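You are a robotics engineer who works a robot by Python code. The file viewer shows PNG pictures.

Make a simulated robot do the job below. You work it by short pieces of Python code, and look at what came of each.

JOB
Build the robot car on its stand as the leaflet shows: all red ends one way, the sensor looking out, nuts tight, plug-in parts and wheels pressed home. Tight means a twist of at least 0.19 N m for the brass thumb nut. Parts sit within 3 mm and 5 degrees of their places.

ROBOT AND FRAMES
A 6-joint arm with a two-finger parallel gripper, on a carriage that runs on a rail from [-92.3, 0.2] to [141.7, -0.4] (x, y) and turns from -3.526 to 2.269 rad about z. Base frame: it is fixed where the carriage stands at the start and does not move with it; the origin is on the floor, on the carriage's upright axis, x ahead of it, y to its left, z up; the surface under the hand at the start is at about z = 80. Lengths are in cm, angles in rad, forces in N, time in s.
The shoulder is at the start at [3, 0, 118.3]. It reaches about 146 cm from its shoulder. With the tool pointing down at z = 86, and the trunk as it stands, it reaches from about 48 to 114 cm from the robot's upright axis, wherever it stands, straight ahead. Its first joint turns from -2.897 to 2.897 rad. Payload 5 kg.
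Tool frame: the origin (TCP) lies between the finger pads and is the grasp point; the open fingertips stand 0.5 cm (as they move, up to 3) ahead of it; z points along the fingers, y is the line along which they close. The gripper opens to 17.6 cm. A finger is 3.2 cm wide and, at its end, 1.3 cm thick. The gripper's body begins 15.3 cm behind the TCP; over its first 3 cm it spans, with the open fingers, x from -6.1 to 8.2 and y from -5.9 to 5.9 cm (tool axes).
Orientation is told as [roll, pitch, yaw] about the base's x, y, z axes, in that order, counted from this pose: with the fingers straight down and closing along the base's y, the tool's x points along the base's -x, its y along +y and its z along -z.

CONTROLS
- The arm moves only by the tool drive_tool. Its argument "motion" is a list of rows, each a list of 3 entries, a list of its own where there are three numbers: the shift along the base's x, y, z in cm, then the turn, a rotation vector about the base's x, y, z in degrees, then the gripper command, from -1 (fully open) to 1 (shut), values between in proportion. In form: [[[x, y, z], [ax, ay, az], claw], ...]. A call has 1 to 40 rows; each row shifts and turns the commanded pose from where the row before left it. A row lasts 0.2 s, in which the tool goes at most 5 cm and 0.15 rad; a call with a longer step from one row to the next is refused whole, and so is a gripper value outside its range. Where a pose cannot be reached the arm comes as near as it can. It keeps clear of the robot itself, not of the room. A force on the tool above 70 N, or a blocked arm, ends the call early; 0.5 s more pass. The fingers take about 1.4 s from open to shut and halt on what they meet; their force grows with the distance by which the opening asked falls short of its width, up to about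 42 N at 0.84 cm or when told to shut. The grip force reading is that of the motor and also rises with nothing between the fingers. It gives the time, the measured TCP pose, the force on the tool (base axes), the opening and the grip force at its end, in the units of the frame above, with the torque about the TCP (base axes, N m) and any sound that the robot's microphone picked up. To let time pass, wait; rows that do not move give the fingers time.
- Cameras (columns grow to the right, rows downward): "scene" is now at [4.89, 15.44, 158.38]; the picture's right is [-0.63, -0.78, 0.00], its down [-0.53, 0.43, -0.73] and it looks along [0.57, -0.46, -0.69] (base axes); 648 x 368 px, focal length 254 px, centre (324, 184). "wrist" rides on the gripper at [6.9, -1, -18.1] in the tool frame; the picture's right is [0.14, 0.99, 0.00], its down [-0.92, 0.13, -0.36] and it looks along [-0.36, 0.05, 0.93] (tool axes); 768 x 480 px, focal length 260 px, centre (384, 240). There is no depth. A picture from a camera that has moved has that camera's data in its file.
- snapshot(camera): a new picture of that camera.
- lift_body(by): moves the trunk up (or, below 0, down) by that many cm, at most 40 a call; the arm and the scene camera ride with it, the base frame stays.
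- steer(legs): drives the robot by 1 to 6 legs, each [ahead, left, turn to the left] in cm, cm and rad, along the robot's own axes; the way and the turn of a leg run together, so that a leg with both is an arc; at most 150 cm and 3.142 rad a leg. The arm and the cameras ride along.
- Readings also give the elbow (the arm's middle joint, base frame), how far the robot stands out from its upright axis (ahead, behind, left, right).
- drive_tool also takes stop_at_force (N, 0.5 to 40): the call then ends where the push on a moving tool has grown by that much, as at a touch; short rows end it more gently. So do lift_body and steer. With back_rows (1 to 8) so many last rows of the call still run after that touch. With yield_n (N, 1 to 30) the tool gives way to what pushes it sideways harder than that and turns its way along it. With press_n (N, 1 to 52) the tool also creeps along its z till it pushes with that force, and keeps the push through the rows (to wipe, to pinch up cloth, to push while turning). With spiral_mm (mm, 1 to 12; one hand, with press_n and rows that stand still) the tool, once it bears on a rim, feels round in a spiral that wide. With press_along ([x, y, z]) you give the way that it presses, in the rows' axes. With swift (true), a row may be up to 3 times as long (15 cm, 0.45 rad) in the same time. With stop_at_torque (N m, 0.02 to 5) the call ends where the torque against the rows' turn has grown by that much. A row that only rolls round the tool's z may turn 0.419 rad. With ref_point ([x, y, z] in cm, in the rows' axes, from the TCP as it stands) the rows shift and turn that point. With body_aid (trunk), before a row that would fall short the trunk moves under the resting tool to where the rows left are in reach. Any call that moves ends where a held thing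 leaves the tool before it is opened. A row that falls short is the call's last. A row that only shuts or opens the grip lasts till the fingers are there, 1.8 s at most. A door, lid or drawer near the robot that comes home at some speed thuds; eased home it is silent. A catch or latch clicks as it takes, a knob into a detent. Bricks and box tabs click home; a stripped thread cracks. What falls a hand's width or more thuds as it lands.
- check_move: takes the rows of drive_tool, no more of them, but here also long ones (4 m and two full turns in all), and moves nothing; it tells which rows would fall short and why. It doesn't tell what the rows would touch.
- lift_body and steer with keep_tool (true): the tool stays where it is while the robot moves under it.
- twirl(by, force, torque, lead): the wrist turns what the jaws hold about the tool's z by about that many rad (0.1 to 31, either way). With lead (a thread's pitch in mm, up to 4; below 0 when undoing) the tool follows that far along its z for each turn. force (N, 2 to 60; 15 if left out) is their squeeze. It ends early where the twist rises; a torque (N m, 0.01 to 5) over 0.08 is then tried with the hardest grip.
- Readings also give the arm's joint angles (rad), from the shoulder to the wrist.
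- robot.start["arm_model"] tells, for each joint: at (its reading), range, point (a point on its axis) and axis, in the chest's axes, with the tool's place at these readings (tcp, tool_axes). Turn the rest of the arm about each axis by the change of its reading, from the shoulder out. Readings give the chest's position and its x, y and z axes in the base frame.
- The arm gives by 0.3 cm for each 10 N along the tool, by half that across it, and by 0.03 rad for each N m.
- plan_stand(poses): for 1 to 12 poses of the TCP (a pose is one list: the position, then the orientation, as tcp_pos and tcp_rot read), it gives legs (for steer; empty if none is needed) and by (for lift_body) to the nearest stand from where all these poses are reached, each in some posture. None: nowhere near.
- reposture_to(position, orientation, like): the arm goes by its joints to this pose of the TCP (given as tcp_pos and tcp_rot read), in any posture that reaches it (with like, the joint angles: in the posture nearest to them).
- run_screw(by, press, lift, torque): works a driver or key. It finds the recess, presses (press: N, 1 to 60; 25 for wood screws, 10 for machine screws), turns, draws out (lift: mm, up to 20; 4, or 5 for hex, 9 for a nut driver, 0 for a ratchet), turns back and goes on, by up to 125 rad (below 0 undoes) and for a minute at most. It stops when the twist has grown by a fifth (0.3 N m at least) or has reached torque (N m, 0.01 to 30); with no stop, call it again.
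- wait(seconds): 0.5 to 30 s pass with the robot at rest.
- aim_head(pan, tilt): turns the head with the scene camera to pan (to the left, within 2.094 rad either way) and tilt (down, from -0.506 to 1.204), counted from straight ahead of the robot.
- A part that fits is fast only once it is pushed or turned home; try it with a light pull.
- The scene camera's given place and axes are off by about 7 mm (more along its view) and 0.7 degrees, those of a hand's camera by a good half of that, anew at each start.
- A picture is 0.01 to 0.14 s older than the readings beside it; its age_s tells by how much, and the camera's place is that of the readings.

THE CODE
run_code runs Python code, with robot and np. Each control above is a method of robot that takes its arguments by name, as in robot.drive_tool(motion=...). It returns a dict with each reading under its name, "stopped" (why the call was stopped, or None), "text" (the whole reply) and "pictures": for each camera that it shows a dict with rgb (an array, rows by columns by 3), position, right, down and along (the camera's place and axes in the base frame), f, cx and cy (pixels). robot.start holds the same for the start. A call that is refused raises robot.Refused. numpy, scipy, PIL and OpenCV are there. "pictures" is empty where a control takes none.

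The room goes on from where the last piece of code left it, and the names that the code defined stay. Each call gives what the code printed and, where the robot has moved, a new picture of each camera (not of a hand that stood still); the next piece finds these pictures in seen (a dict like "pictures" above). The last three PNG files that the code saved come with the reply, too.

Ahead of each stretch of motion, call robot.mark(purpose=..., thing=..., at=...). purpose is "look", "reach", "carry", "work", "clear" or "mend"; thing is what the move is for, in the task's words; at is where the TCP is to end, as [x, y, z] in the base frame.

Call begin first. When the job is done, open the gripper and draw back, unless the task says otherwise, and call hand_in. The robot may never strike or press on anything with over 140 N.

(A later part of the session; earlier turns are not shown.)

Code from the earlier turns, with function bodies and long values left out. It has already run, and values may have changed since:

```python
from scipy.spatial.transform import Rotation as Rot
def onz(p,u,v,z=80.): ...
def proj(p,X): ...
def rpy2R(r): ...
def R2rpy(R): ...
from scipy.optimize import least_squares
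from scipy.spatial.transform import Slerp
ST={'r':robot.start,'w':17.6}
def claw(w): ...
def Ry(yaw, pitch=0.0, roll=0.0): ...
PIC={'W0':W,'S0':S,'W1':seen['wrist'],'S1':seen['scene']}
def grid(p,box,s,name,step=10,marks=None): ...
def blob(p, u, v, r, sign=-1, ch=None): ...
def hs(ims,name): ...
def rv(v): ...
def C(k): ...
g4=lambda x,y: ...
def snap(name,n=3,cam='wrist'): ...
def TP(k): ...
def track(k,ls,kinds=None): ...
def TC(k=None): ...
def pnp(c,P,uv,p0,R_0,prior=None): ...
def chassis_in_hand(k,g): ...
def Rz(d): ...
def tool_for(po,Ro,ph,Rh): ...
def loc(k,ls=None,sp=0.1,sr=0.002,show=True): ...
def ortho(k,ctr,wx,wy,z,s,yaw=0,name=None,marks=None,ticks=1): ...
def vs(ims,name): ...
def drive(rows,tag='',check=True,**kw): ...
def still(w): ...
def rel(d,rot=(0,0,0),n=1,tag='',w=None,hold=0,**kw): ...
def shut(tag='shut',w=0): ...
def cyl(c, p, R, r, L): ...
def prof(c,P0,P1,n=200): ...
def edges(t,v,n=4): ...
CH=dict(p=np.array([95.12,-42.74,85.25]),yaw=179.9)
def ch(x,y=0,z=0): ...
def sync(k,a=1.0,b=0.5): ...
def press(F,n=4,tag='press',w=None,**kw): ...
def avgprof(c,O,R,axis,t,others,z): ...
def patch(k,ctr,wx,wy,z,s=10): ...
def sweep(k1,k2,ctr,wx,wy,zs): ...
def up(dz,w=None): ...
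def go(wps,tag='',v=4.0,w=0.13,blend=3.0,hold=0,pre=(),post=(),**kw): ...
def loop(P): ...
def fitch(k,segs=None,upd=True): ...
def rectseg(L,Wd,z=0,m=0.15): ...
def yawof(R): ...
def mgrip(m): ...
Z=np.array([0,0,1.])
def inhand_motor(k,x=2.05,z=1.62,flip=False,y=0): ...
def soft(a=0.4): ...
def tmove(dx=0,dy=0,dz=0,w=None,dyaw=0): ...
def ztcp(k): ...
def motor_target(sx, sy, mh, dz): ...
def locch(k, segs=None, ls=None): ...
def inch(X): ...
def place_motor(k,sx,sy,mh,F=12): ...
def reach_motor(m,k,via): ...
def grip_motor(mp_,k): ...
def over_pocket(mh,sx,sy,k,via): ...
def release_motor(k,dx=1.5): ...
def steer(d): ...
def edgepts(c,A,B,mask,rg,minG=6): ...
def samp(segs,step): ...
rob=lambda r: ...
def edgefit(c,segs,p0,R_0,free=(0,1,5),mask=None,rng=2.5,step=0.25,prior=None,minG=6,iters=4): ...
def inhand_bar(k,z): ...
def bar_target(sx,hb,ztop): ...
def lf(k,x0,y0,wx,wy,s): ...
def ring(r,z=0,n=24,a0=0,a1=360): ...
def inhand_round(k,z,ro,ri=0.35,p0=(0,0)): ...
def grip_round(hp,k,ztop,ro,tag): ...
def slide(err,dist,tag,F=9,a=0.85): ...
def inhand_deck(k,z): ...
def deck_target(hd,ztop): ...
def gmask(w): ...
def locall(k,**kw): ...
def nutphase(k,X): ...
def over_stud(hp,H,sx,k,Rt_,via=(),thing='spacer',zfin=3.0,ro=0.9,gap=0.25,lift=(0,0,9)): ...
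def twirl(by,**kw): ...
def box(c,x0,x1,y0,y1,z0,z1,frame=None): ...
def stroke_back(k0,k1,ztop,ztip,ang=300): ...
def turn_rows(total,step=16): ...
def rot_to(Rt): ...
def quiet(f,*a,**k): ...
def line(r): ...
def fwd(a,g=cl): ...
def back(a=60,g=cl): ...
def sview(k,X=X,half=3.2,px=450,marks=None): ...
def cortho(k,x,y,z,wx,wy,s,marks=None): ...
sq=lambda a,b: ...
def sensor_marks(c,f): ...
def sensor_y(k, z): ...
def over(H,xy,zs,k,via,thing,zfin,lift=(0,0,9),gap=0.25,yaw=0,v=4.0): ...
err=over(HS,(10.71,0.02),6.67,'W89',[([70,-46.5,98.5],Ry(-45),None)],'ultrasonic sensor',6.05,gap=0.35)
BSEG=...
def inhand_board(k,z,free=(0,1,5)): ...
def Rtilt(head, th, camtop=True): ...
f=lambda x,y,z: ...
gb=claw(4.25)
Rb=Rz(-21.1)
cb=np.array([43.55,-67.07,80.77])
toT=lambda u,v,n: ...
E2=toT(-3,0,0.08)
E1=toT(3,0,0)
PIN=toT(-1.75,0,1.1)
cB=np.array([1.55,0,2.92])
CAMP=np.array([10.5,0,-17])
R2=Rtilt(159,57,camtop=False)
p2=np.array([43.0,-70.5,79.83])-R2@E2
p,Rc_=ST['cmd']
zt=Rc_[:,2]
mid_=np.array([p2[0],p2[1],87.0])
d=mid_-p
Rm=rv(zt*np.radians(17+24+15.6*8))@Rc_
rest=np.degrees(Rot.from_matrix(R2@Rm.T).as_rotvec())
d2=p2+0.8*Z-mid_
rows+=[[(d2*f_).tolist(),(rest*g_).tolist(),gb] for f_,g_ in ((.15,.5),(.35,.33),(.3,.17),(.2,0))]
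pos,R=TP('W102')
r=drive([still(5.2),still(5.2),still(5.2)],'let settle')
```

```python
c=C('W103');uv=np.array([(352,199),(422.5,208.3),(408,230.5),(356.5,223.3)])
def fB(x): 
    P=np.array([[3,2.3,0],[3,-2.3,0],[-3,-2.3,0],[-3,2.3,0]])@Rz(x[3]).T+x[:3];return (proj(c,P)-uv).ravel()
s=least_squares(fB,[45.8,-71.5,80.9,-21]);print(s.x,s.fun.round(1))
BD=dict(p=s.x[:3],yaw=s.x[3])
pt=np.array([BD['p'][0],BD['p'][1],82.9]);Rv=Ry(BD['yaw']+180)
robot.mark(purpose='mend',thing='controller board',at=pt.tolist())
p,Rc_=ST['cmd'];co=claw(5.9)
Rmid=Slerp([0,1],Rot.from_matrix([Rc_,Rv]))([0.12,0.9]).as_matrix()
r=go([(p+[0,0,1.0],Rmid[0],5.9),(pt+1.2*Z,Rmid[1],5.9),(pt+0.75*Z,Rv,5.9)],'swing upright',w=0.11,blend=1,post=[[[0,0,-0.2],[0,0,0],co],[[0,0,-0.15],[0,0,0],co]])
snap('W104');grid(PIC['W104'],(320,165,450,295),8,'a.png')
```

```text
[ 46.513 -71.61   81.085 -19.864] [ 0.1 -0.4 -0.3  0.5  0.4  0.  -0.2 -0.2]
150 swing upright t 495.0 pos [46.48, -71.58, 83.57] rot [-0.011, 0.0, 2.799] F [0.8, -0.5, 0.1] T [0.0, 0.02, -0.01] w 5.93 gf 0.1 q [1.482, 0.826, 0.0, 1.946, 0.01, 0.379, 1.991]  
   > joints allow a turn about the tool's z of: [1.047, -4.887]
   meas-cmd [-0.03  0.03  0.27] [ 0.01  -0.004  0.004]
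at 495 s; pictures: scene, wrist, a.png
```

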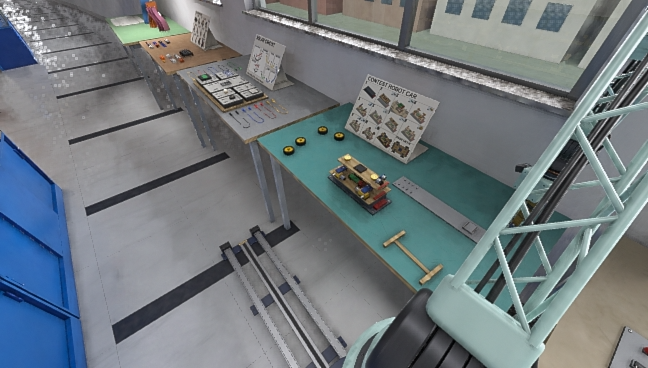

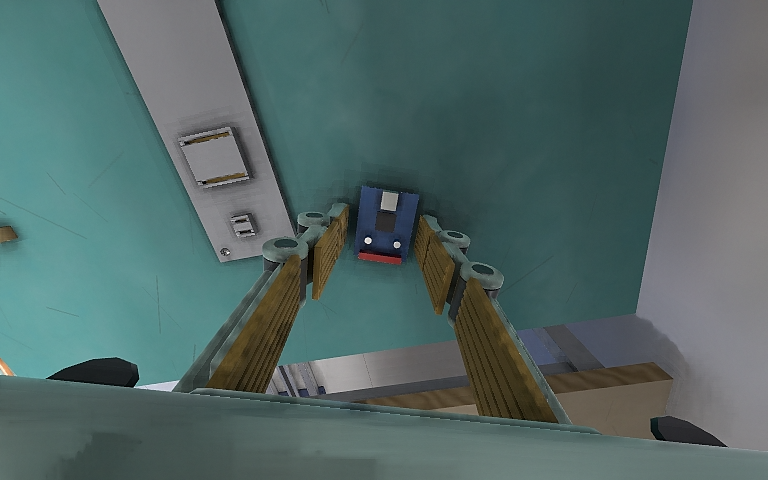

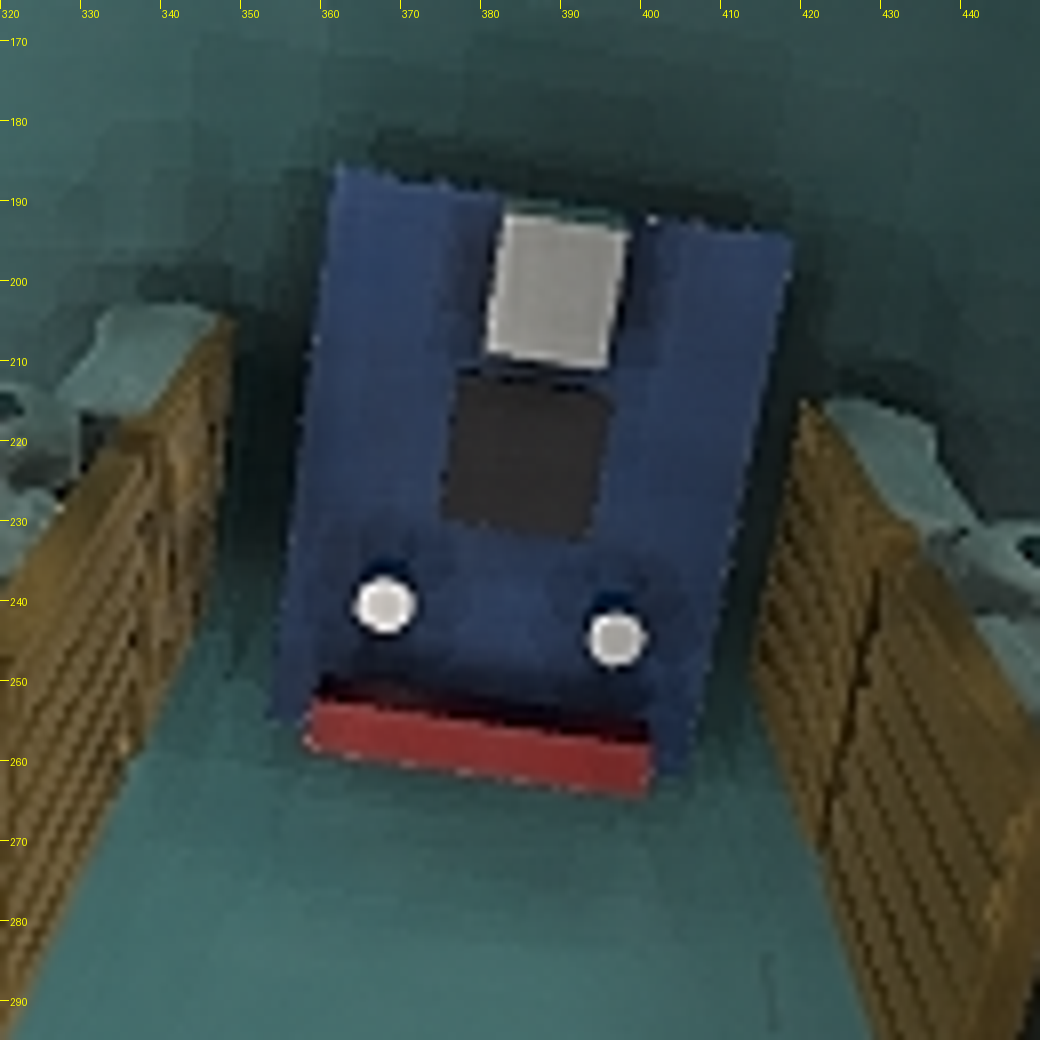

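```python
def inhand_board(k,z,free=(0,1,5),x0=0.,y0=0.):
    c=dict(TC(k));I=np.asarray(c['rgb'],float);b=np.clip((I[...,1]-0.75*I[...,2])*4+100,0,255);c['rgb']=np.dstack([b]*3).astype(np.uint8)
    segs=BSEG[:4]+[((3.02,-2.15,0),(3.02,-.9,0)),((3.02,.9,0),(3.02,2.15,0))]
    p,R,inf=edgefit(c,segs,np.array([x0,y0,z]),np.eye(3),free=free,step=0.08,rng=3,minG=3)
    print(k,p.round(3),round(np.degrees(Rot.from_matrix(R).as_rotvec()[2]),2),inf['n'],inf['of'],inf['med']);return p,R,inf
zt_=ztcp('W104');print(zt_,TP('W104')[0])
p,R_,inf=inhand_board('W104',zt_-81.03,x0=0.3,y0=0.15)
pos,R=TP('W104');pos[2]=zt_;R=rpy2R(ST['r']['tcp_rot']);ST['cmd']=(pos-[0,0,0.1],R)
cw=pos+R@p;yw=np.degrees(R2rpy(R)[2])-np.degrees(Rot.from_matrix(R_).as_rotvec()[2])
r=go([([cw[0],cw[1],82.92],Ry(yw),5.5)],'down',v=0.25,stop_at_force=4)
snap('W105');zt_=ztcp('W105');print(zt_);p,R_,inf=inhand_board('W105',zt_-81.03)
grid(PIC['W105'],(320,165,450,295),8,'a.png',marks=[proj(TC(),np.array([p+R_@[x,y,0] for x,y in sq(3,2.3)]))])
```

```text
83.53101969013825 [ 46.454 -71.601  83.492]
W104 [0.409 0.107 2.501] 0.01 71 74 0.2
151 down t 496.7 pos [46.91, -71.81, 83.02] rot [0.005, 0.0, 2.799] F [0.0, 0.3, 0.4] T [0.0, 0.06, -0.01] w 5.93 gf 0.0 q [1.475, 0.831, 0.0, 1.951, -0.002, 0.354, 2.011]  
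   > joints allow a turn about the tool's z of: [0.873, -5.061]
   meas-cmd [0.1 0.  0.1] [-0.005  0.002  0.   ]
83.05914214735353
W105 [-0.073  0.094  2.029] 0.61 57 74 0.3
at 497 s; pictures: scene, wrist, a.png
```

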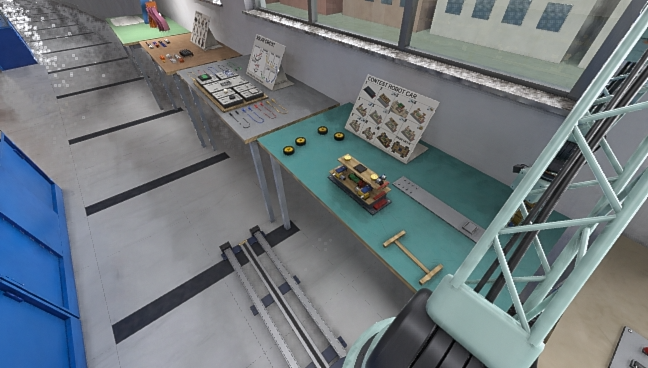

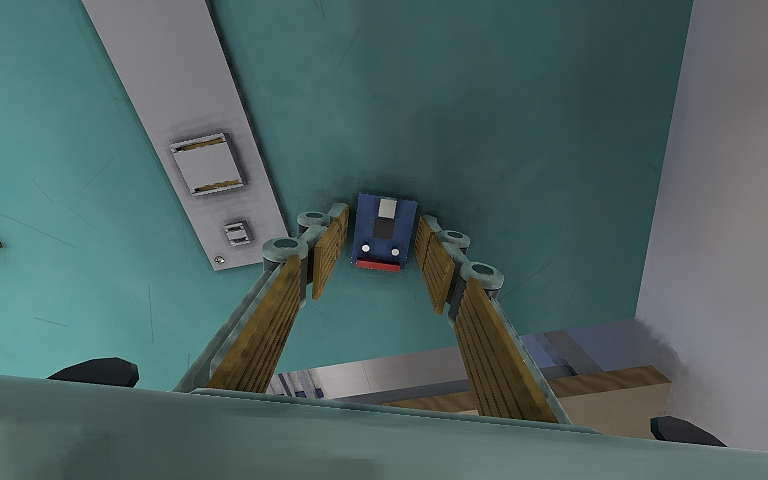

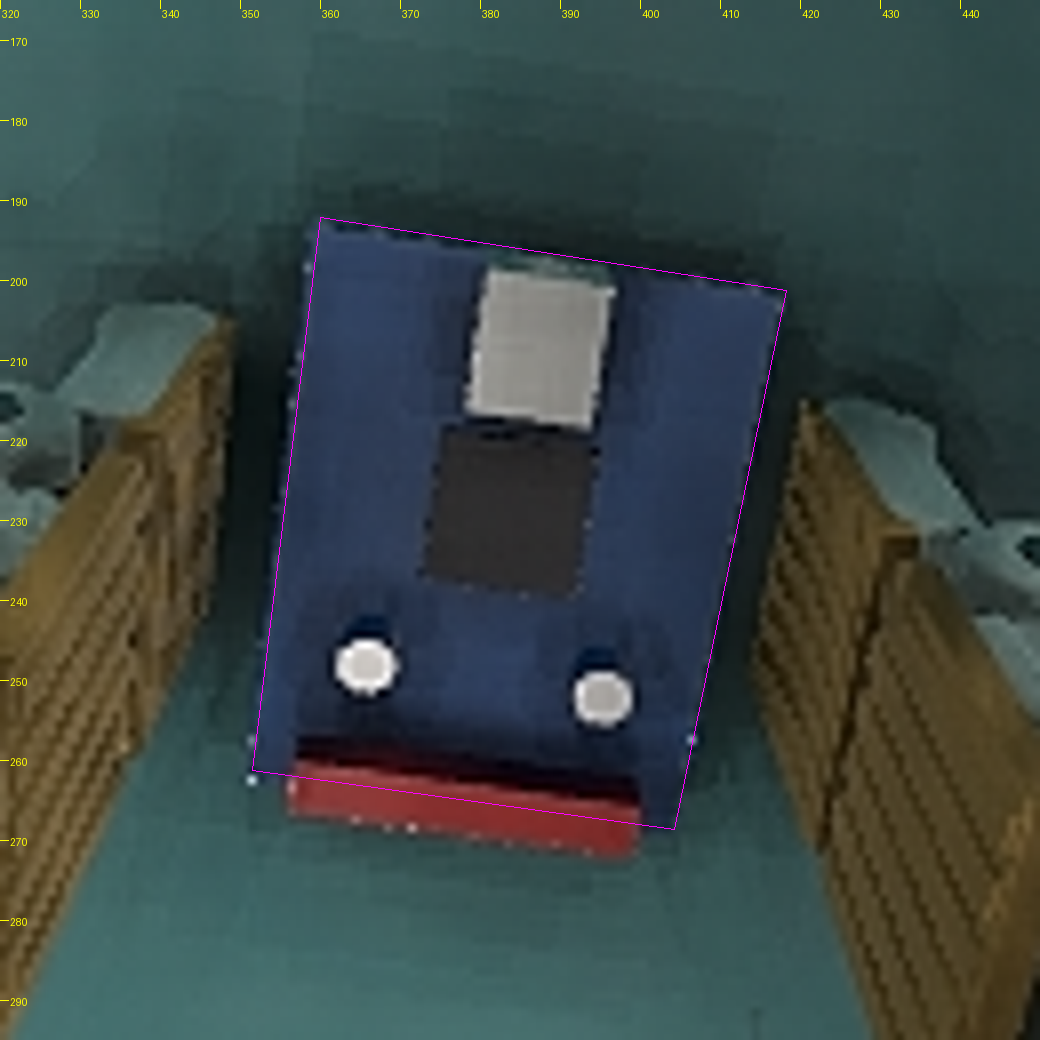

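```python
gb=claw(4.15)
r=drive([[(ST['cmd'][1]@[-0.1,0.05,0.03]).tolist(),[0,0,0],claw(5.2)],[[0,0,0],[0,0,0],gb]],'grip')
snap('W106');zt_=ztcp('W106');print(zt_)
if 8<r['finger_force']<30:
    r=drive([[[0,0,0.3],[0,0,0],gb],[[0,0,0.7],[0,0,0],gb],[[0,0,0.7],[0,0,0],gb]],'lift')
    snap('W107')
    hs([grid(PIC[k],(335,180,435,280),9,None) for k in ('W106','W107')],'a.png')
    for k in ('W106','W107'): print([np.round(blob(PIC[k],u,v,3.7,1),2) for u,v in [(365,247),(395,251)]])
```

```text
152 grip t 497.4 pos [46.8, -71.81, 83.04] rot [0.003, 0.0, 2.799] F [1.0, -0.1, 3.1] T [-0.02, -0.01, 0.01] w 4.57 gf 14.1 q [1.478, 0.833, 0.0, 1.95, -0.002, 0.356, 2.009]  
   > joints allow a turn about the tool's z of: [0.873, -5.061]
   meas-cmd [0.1  0.02 0.15] [-0.003  0.001  0.   ]
83.07722391361332
153 lift t 498.5 pos [46.83, -71.82, 84.69] rot [0.005, 0.0, 2.799] F [0.0, 0.2, -0.5] T [0.01, 0.03, -0.05] w 4.57 gf 13.7 q [1.477, 0.808, 0.0, 1.95, -0.002, 0.377, 2.009]  
   > joints allow a turn about the tool's z of: [0.873, -5.061]
   meas-cmd [0.13 0.01 0.1 ] [-0.005  0.002  0.   ]
[array([365.45, 247.97]), array([394.88, 251.92])]
[array([365.45, 247.97]), array([394.86, 251.91])]
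at 498 s; pictures: scene, wrist, a.png
```

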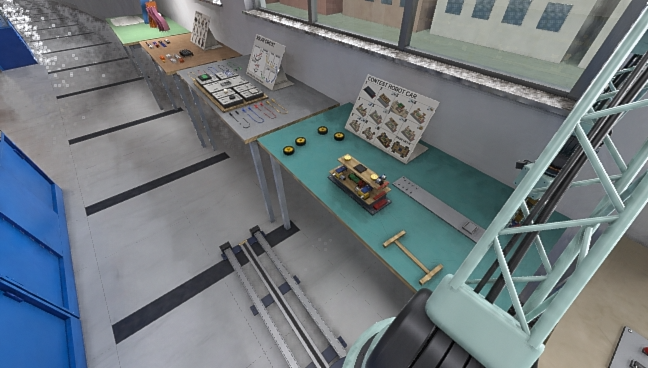

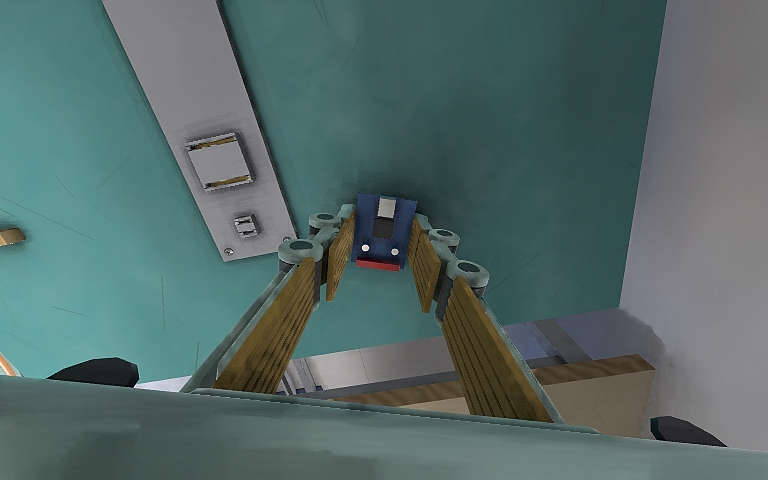

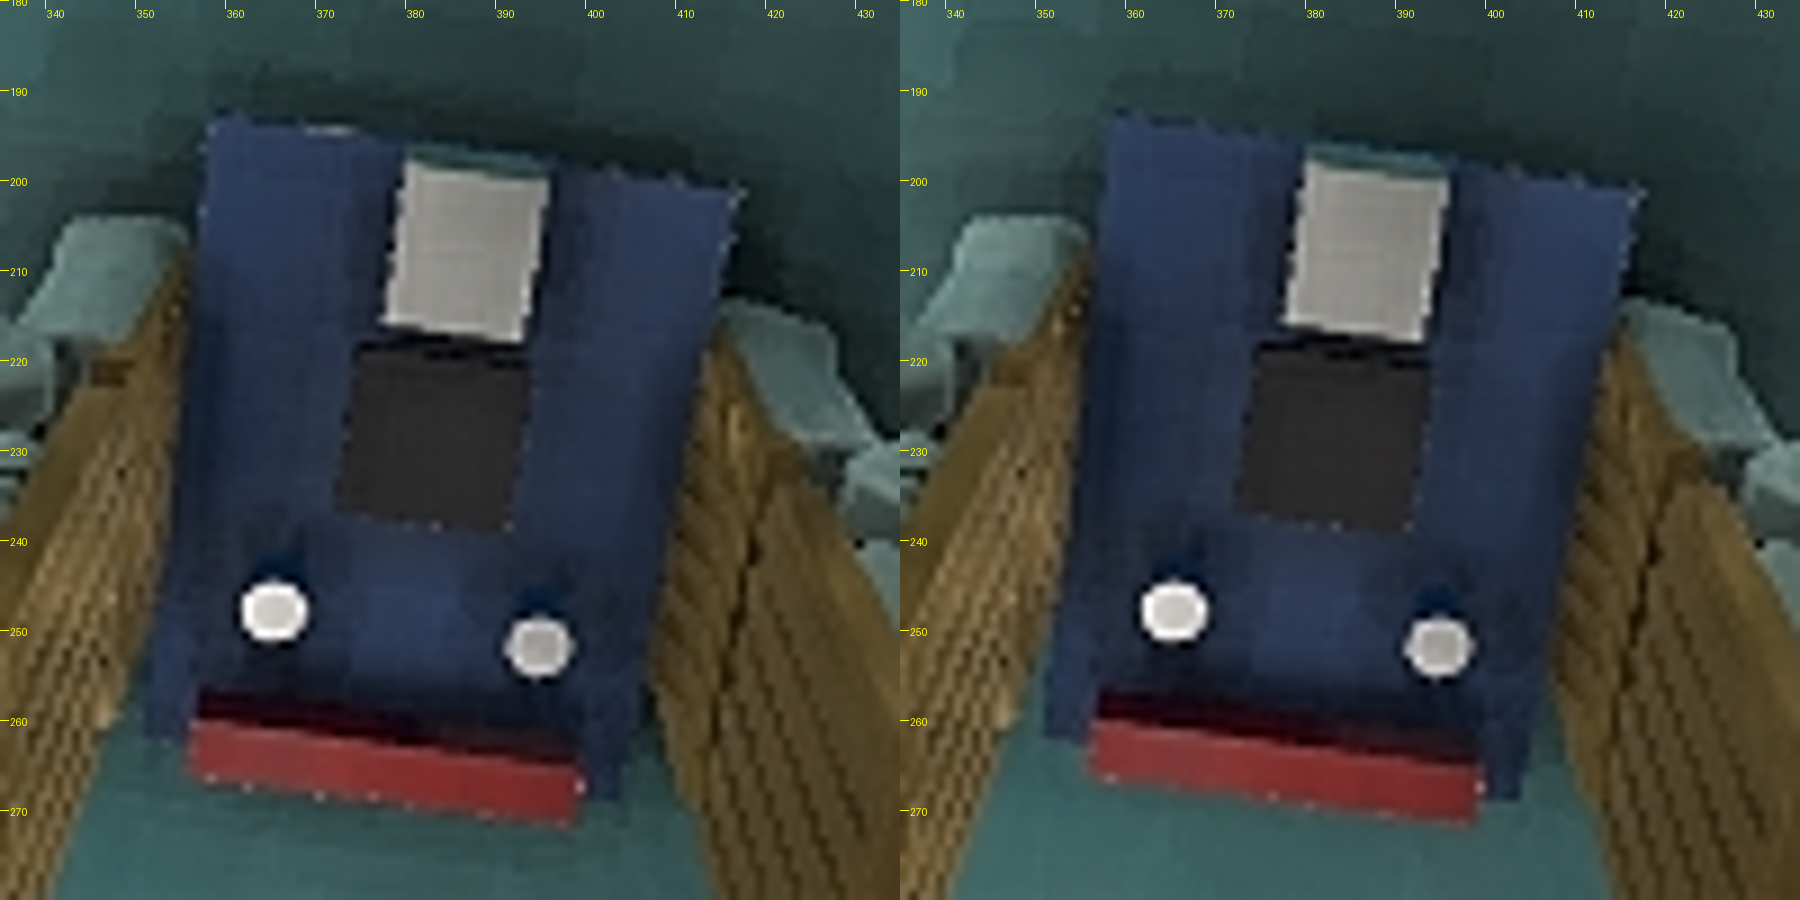

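```python
c=TC();uv=np.array([(358.3,192.6),(417.3,201),(403.7,269),(351,262)])
def fB(x,z=None): 
    P=np.array([[3.02,-2.3,0],[3.02,2.3,0],[-3,2.3,0],[-3,-2.3,0]])@Rz(x[2]).T+[x[0],x[1],x[3] if z is None else z];return (proj(c,P)-uv).ravel()
s=least_squares(fB,[0,0,0,2.0]);print(s.x,s.fun.round(1));s2=least_squares(lambda x:fB(x,2.03),[0,0,0]);print(s2.x)
HB=dict(p=np.array([(s.x[0]+s2.x[0])/2,0.0,3.23]),R=np.diag([-1.,1,-1]))
def over(H,xy,zs,k,via,thing,zfin,lift=(0,0,9),gap=0.25,yaw=0,v=4.0):
    def tgt(z): return tool_for(ch(xy[0],xy[1],z),Rz(CH['yaw']+yaw),H['p'],H['R'])
    robot.mark(purpose='carry',thing=thing,at=tgt(zfin)[0].tolist())
    p=ST['cmd'][0];pt,Rt=tgt(zs+1.35)
    r=go([(p+lift,None,None)]+list(via)+[(pt+2*Z,Rt,None),(pt,None,None)],'over',v=v,blend=2.5,post=[up(-0.2),up(-0.15)])
    assert not r['stopped']
    def rep(k):
        snap(k);pos,R=locall(k);e=inch(pos+R@H['p']);print('  in chassis',e,'rot',np.degrees(Rot.from_matrix(R@H['R']@Rz(CH['yaw']+yaw).T).as_rotvec()).round(2));return pos,R,e
    rep(k);sync(k,a=0.75,b=0.5)
    r=go([(*tgt(zs+gap),None)],'trim',v=0.3,stop_at_force=5)
    pos,R,e=rep(k+'b')
    return ch(xy[0],xy[1],e[2])-(pos+R@H['p'])
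print(HB,ST['w'])
err=over(HB,(0.0,0.03),6.67,'W108',[([58,-66,96],Ry(166),None),([85,-49,100.5],Ry(177),None)],'controller board',6.2,gap=0.35,lift=(0,0,5),v=3.2)
print(err,[np.round(blob(PIC['W108b'],u,v,3.7,1),2) for u,v in [(365,247),(395,251)]])
c=C('W108b');grid(PIC['W108b'],(320,170,450,290),8,'a.png',marks=box(c,-2,2,-1.82,1.88,5.97,6.67))
```

```text
[-0.094  0.017 -0.011  1.959] [ 0.2 -0.1 -0.2  0.   0.2 -0.  -0.2  0.1]
[-0.117  0.019 -0.01 ]
{'p': array([-0.106,  0.   ,  3.23 ]), 'R': array([[-1.,  0.,  0.],
       [ 0.,  1.,  0.],
       [ 0.,  0., -1.]])} 4.150000000000001
154 over t 500.6 pos [59.44, -65.09, 96.17] rot [0.018, -0.006, 2.906] F [1.8, 0.9, 0.8] T [-0.22, 0.23, 0.03] w 4.14 gf 0.0 q [1.276, 0.616, 0.0, 2.032, -0.026, 0.482, 2.124] STOP stopped in row 9: the held thing left the tool; the commanded pose is now the measured one
   > joints allow a turn about the tool's z of: [0.873, -5.061]
   > heard: thud
   > stopped in row 9: the held thing left the tool; the commanded pose is now the measured one
   meas-cmd [ 0.01 -0.02  0.02] [-0.016  0.01  -0.012]
Traceback (most recent call last):
  File "code135", line 19, in <module>
    err=over(HB,(0.0,0.03),6.67,'W108',[([58,-66,96],Ry(166),None),([85,-49,100.5],Ry(177),None)],'controller board',6.2,gap=0.35,lift=(0,0,5),v=3.2)
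  File "code135", line 11, in over
    assert not r['stopped']
           ^^^^^^^^^^^^^^^^
AssertionError
at 501 s; pictures: scene, wrist
```

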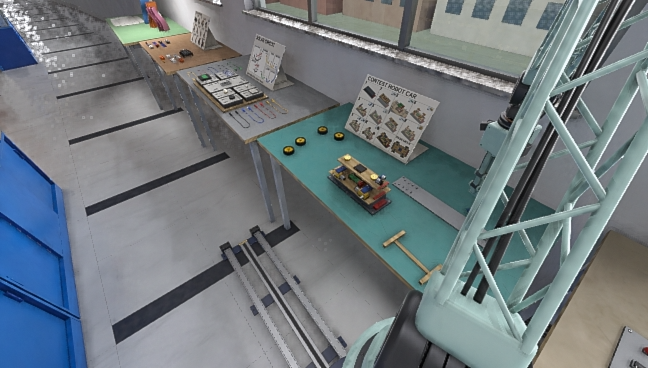

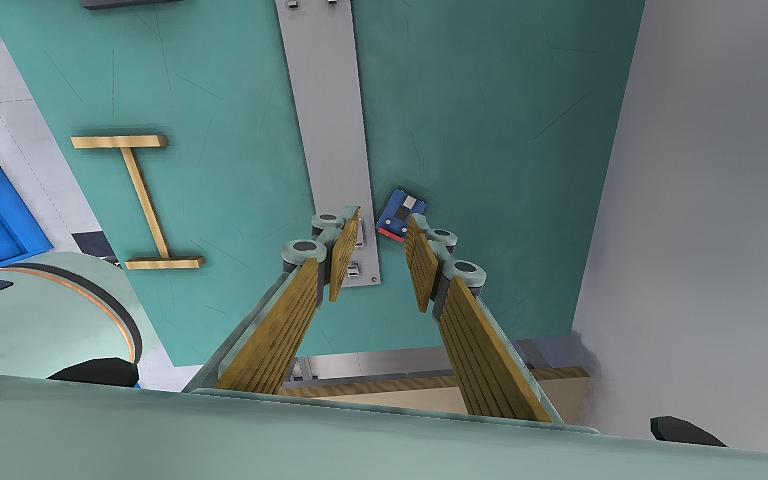

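```python
snap('W109',n=6)
a=ortho('W109',(55.5,-67.5),12,12,81.03,75)
b=grid(PIC['W109'],(355,175,445,265),10,None)
hs([a,b],'a.png')
print(ST['r']['text'])
c=TC()
for nm,k,z,x0,pts in (('W94','W94',2.45,-0.27,[(386.5,199.8),(386,208.6),(378,254.7),(377,269.6)]),('W106','W106',2.0,-0.11,[(378,262.5),(377.7,268.7),(388,198.6),(385.5,217)])):
    for h_ in (0.7,0.8,0.9): print(nm,h_,[round(onz(c,u,v,z-h_)[0]-x0,2) for u,v in pts])
```

```text
time: 500.6
tcp_pos: [59.44, -65.09, 96.17]
tcp_rot: [0.018, -0.006, 2.906]
contact_force: [1.8, 0.9, 0.8]
wrist_torque: [-0.22, 0.23, 0.03]
width: 4.14
finger_force: 0.0
joint angles: [1.276, 0.616, 0.0, 2.032, -0.026, 0.482, 2.124]
elbow: [51.87, -39.84, 168.74]
joints allow a turn about the tool's z of: [0.873, -5.061]
trunk travel left (down, up): [-15.0, 20.0]
robot x, y, heading: [36.92, -0.02, 0.005]
stands out: [127.8, 152.3, 35.2, 71.4]
chest position: [37.01, -0.02, 118.37]
chest axes: [[1.0, 0.0014, -0.0006], [-0.0014, 1.0, -0.0009], [0.0006, 0.0009, 1.0]]
head pan, tilt: [-0.679, 0.756]
heard: thud
stopped in row 9: the held thing left the tool; the commanded pose is now the measured one
W94 0.7 [np.float64(2.99), np.float64(2.3), np.float64(-1.71), np.float64(-3.11)]
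W94 0.8 [np.float64(3.02), np.float64(2.32), np.float64(-1.66), np.float64(-3.05)]
W94 0.9 [np.float64(3.04), np.float64(2.35), np.float64(-1.62), np.float64(-3.0)]
W106 0.7 [np.float64(-2.36), np.float64(-2.94), np.float64(3.04), np.float64(1.59)]
W106 0.8 [np.float64(-2.31), np.float64(-2.88), np.float64(3.06), np.float64(1.62)]
W106 0.9 [np.float64(-2.26), np.float64(-2.83), np.float64(3.08), np.float64(1.65)]
at 501 s; pictures: a.png
```

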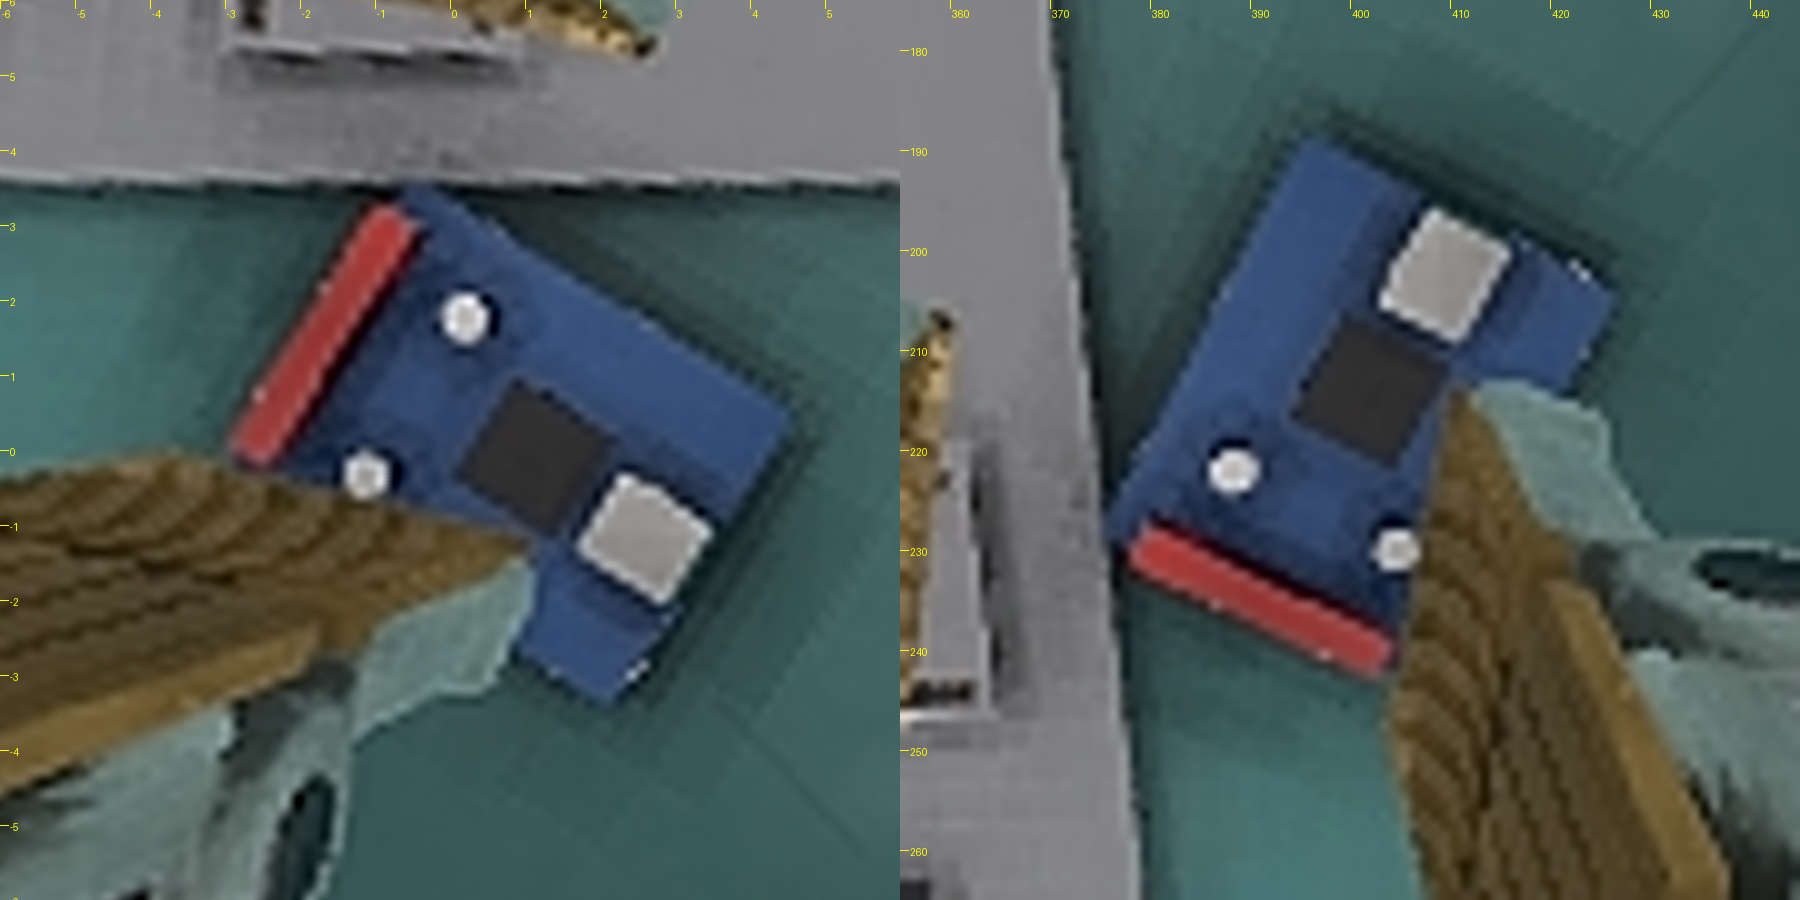

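```python
ST['cmd']=((np.array(ST['r']['tcp_pos'])+TP('W109')[0])/2,rpy2R(ST['r']['tcp_rot']))
BD=dict(p=np.array([56.31,-67.34,81.05]),yaw=146.9)
pt=BD['p']-1.45*Rz(BD['yaw'])[:,0];pt[2]=84.15
robot.mark(purpose='mend',thing='controller board',at=pt.tolist())
co=claw(2.6)
r=go([(pt+4*Z,Ry(BD['yaw']),2.6),(pt+1.3*Z,None,2.6)],'to board',v=2.5,blend=1.5,post=[[[0,0,-0.2],[0,0,0],co],[[0,0,-0.15],[0,0,0],co]])
snap('W110');grid(PIC['W110'],(330,180,440,300),8,'a.png');print(TP('W110')[0],ztcp('W110'))
```

```text
155 to board t 502.9 pos [57.54, -68.32, 84.99] rot [-0.002, -0.003, 2.563] F [0.4, 0.0, 1.0] T [0.05, 0.0, -0.02] w 2.57 gf 0.1 q [1.319, 0.794, 0.0, 1.983, 0.002, 0.37, 2.402]  
   > joints allow a turn about the tool's z of: [0.524, -5.411]
   meas-cmd [ 0.02 -0.19 -0.11] [ 0.003  0.001 -0.001]
[ 57.574 -68.326  85.035] 85.01259009705348
at 503 s; pictures: scene, wrist, a.png
```

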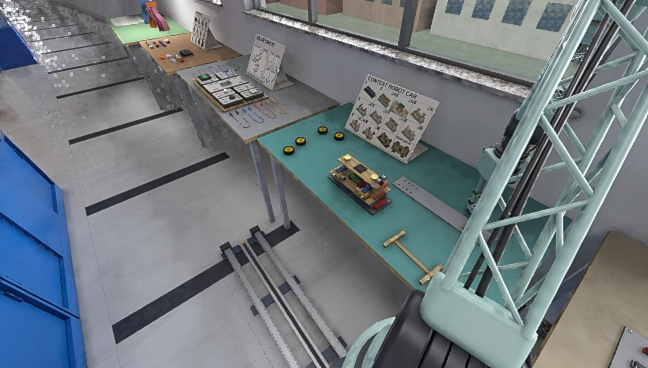

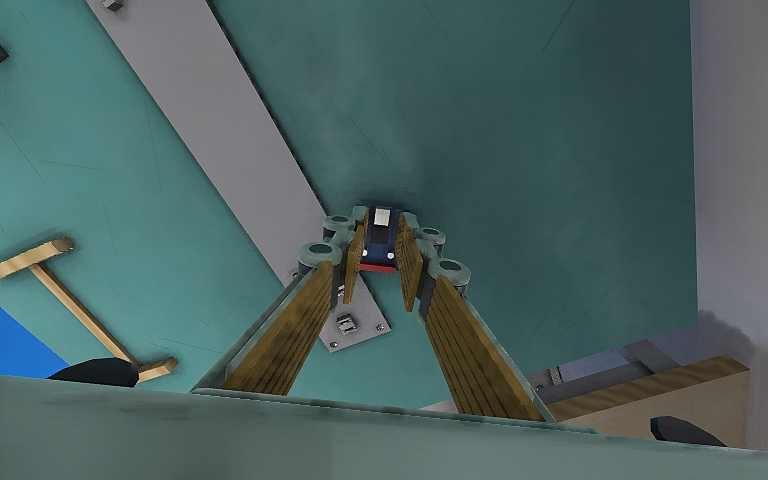

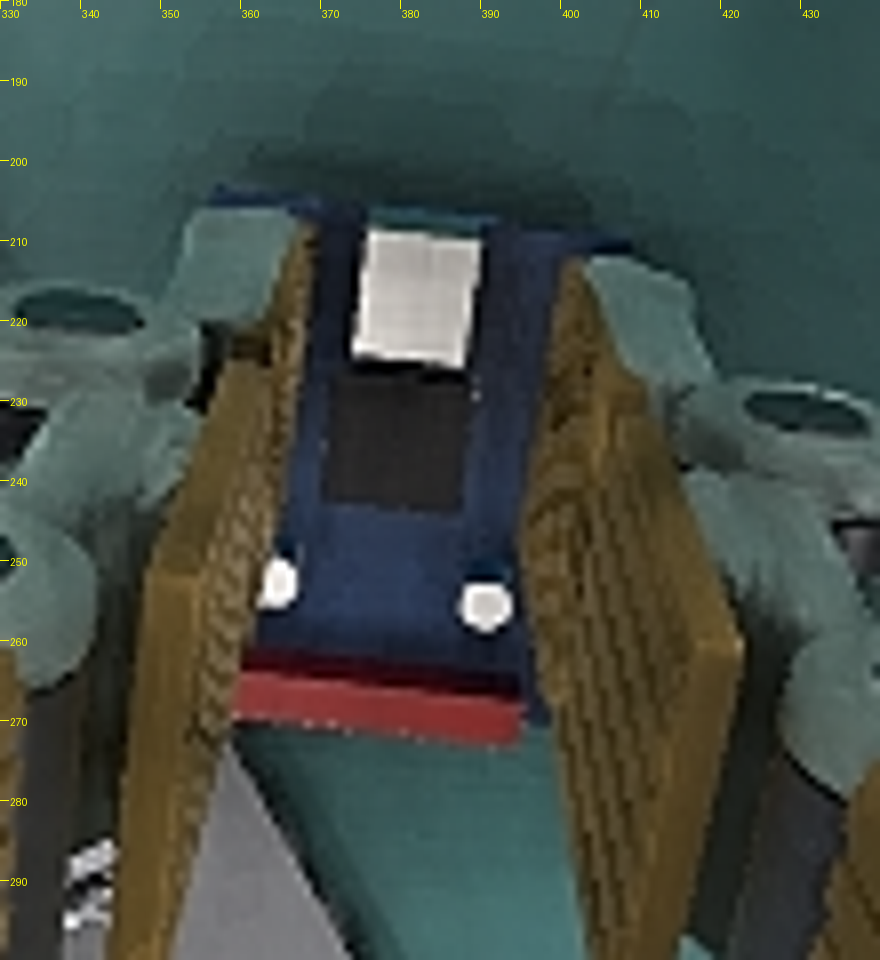

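```python
def usbfit(k,z,x0,y0=0):
    p,R,inf=edgefit(TC(k),rectseg(1.42,1.2,0,0.15),np.array([x0,y0,z]),np.eye(3),free=(0,1,5),step=0.08,rng=3,minG=15)
    return p,np.degrees(Rot.from_matrix(R).as_rotvec()[2]),inf['n'],inf['med']
def capsfit(k,z,x0):
    c=TC(k);out=[]
    for y in (-1.15,1.15):
        u,v=proj(c,np.array([x0,y,z]));out.append(onz(c,*blob(PIC[k],u,v,3.5,1),z))
    return np.array(out)
for h_ in (0.7,0.8,0.9):
    print(h_,'W106',usbfit('W106',1.98-h_,2.2)[0][0]+0.105,capsfit('W106',1.98-h_,-1.3).mean(0)[0]+0.105,'W94',usbfit('W94',2.4-h_,-2.6)[0][0]+0.26,capsfit('W94',2.4-h_,0.95).mean(0)[0]+0.26)
print(usbfit('W106',1.18,2.2),capsfit('W106',1.18,-1.3))
zt_=ztcp('W110');pu,a_,n_,m_=usbfit('W110',zt_-81.85,0.7,-0.1);print(pu,a_,n_,m_)
cp=capsfit('W110',zt_-81.85,-2.8);print(cp)
```

```text
0.7 W106 2.2796212346426246 -1.211983783256795 W94 -2.3997946726174515 1.155620267912951
0.8 W106 2.3057545464320297 -1.1684828411111634 W94 -2.349593229838155 1.1872158827680355
0.9 W106 2.3293514455714637 -1.1247089335339893 W94 -2.3005458500319538 1.2184724555391473
(array([2.201, 0.017, 1.18 ]), np.float64(-0.37116938877791633), 48, 0.12) [[-1.273 -1.19   1.18 ]
 [-1.274  1.206  1.18 ]]
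[ 0.869 -0.161  3.163] -0.6837642552371063 48 0.12
[[-2.627 -1.217  3.163]
 [-2.558  1.113  3.163]]
at 503 s; pictures: none, as the robot has not moved
```

```python
d=ST['cmd'][1]@np.array([0.0,-0.13,0])
rows=[[[d[0],d[1],-0.35],[0,0,0.3],co],[[0,0,-0.25],[0,0,0],co]]+[[[0,0,-0.12],[0,0,0],co]]*8
r=drive(rows,'down to board',stop_at_force=3)
snap('W111');zt_=ztcp('W111');print(zt_,usbfit('W111',zt_-81.85,0.87,0))
grid(PIC['W111'],(330,180,440,300),8,'a.png')
```

```text
156 down to board t 504.7 pos [57.62, -68.11, 84.21] rot [-0.002, -0.001, 2.572] F [-0.1, -0.1, 0.4] T [-0.05, 0.01, 0.0] w 2.57 gf 0.2 q [1.319, 0.805, 0.0, 1.986, 0.002, 0.354, 2.393] STOP stopped in row 7: the force on the tool changed by as much as was asked; the commanded pose now lies on the row's line, as far along as the tool got
   > joints allow a turn about the tool's z of: [0.524, -5.411]
   > stopped in row 7: the force on the tool changed by as much as was asked; the commanded pose now lies on the row's line, as far along as the tool got
   meas-cmd [ 0.02 -0.09  0.  ] [ 0.002 -0.     0.003]
84.23801343289966 (array([ 0.968, -0.004,  2.388]), np.float64(-0.8264661585055293), 48, 0.1)
at 505 s; pictures: scene, wrist, a.png
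```

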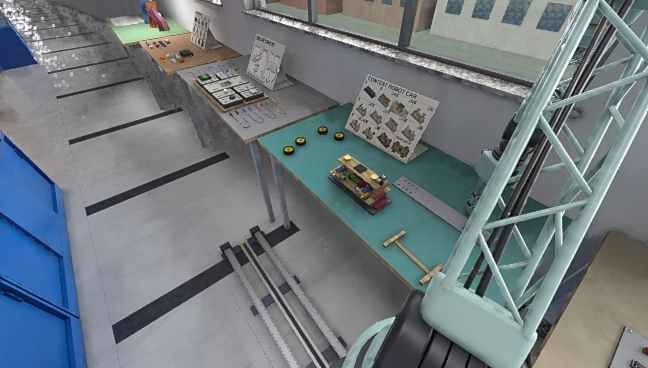

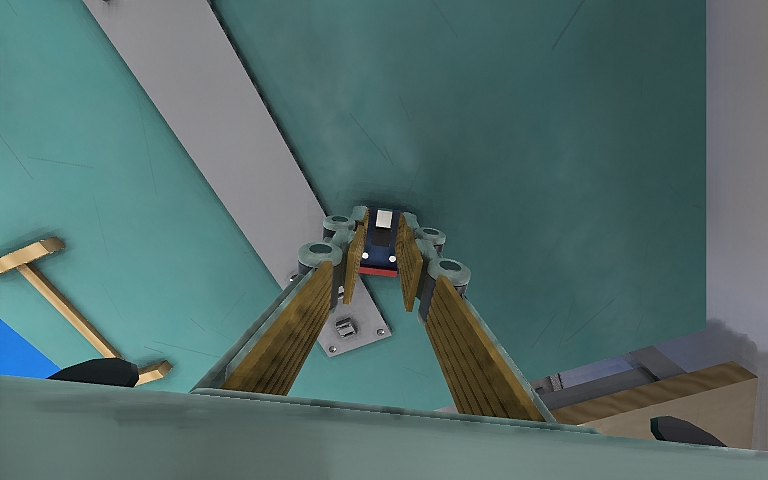

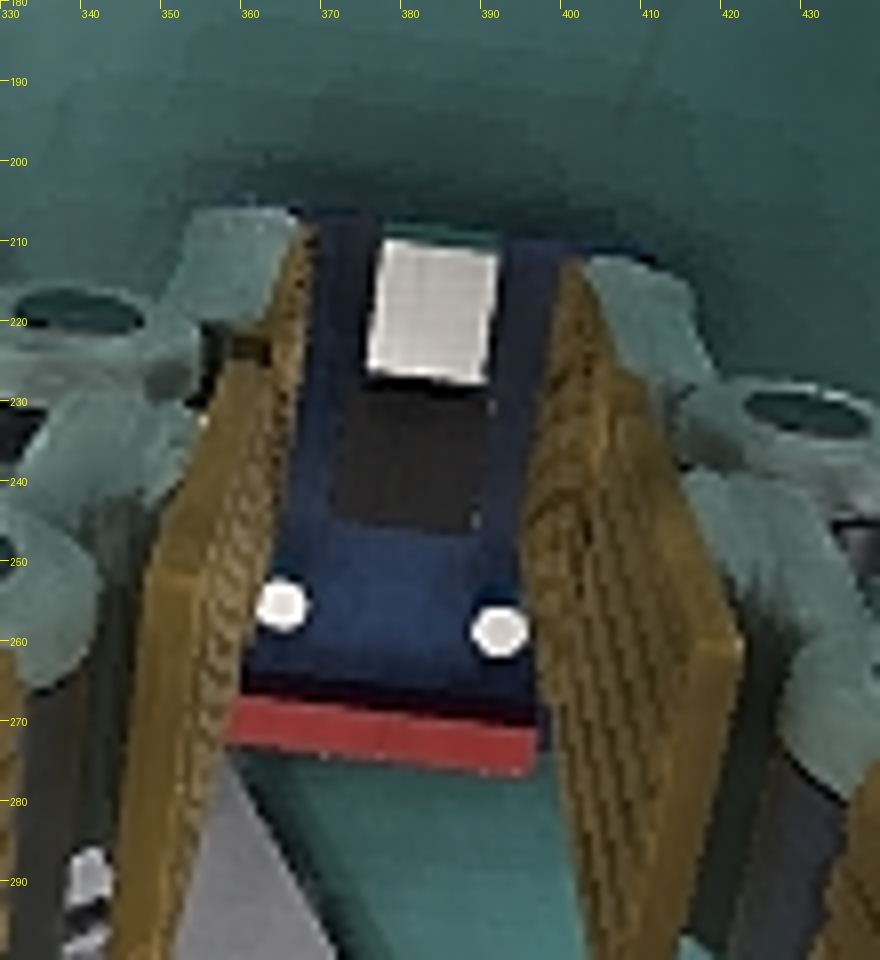

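```python
r=drive([[[0,0,0.08],[0,0,0],co],still(2.6),[[0,0,0],[0,0,0],claw(0.55)]],'grip usb')
snap('W112');zt_=ztcp('W112');pu=usbfit('W112',zt_-81.85,0.95,0);print(zt_,pu)
gb=claw(0.55)
if r['width']<1.42:
    r=drive([[[0,0,0.3],[0,0,0],gb],[[0,0,0.7],[0,0,0],gb],[[0,0,0.7],[0,0,0],gb]],'lift')
    snap('W113');print(usbfit('W113',zt_-81.85,0.95,0))
    hs([grid(PIC[k],(335,185,435,285),9,None) for k in ('W112','W113')],'a.png')
else: grid(PIC['W112'],(330,180,440,300),8,'a.png')
```

```text
157 grip usb t 506.3 pos [57.61, -68.11, 84.25] rot [-0.002, -0.001, 2.572] F [0.1, -1.1, 0.2] T [-0.03, 0.01, 0.0] w 1.21 gf 24.6 q [1.319, 0.803, 0.0, 1.986, 0.003, 0.356, 2.391]  
   > mean force: [-0.32, 0.07, 0.29]
   > joints allow a turn about the tool's z of: [0.524, -5.411]
   meas-cmd [ 0.01 -0.09 -0.04] [ 0.002 -0.     0.003]
84.27801271994676 (array([0.944, 0.008, 2.428]), np.float64(0.8565891082121064), 48, 0.29)
158 lift t 507.3 pos [57.55, -68.02, 85.9] rot [0.0, -0.001, 2.572] F [0.3, -0.2, 0.3] T [-0.07, 0.01, -0.03] w 1.21 gf 24.5 q [1.319, 0.78, 0.0, 1.988, 0.002, 0.377, 2.393]  
   > joints allow a turn about the tool's z of: [0.524, -5.411]
   meas-cmd [-0.05  0.   -0.09] [0.001 0.001 0.003]
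(array([0.944, 0.012, 2.428]), np.float64(0.9982050651280625), 48, 0.29)
at 507 s; pictures: scene, wrist, a.png
```

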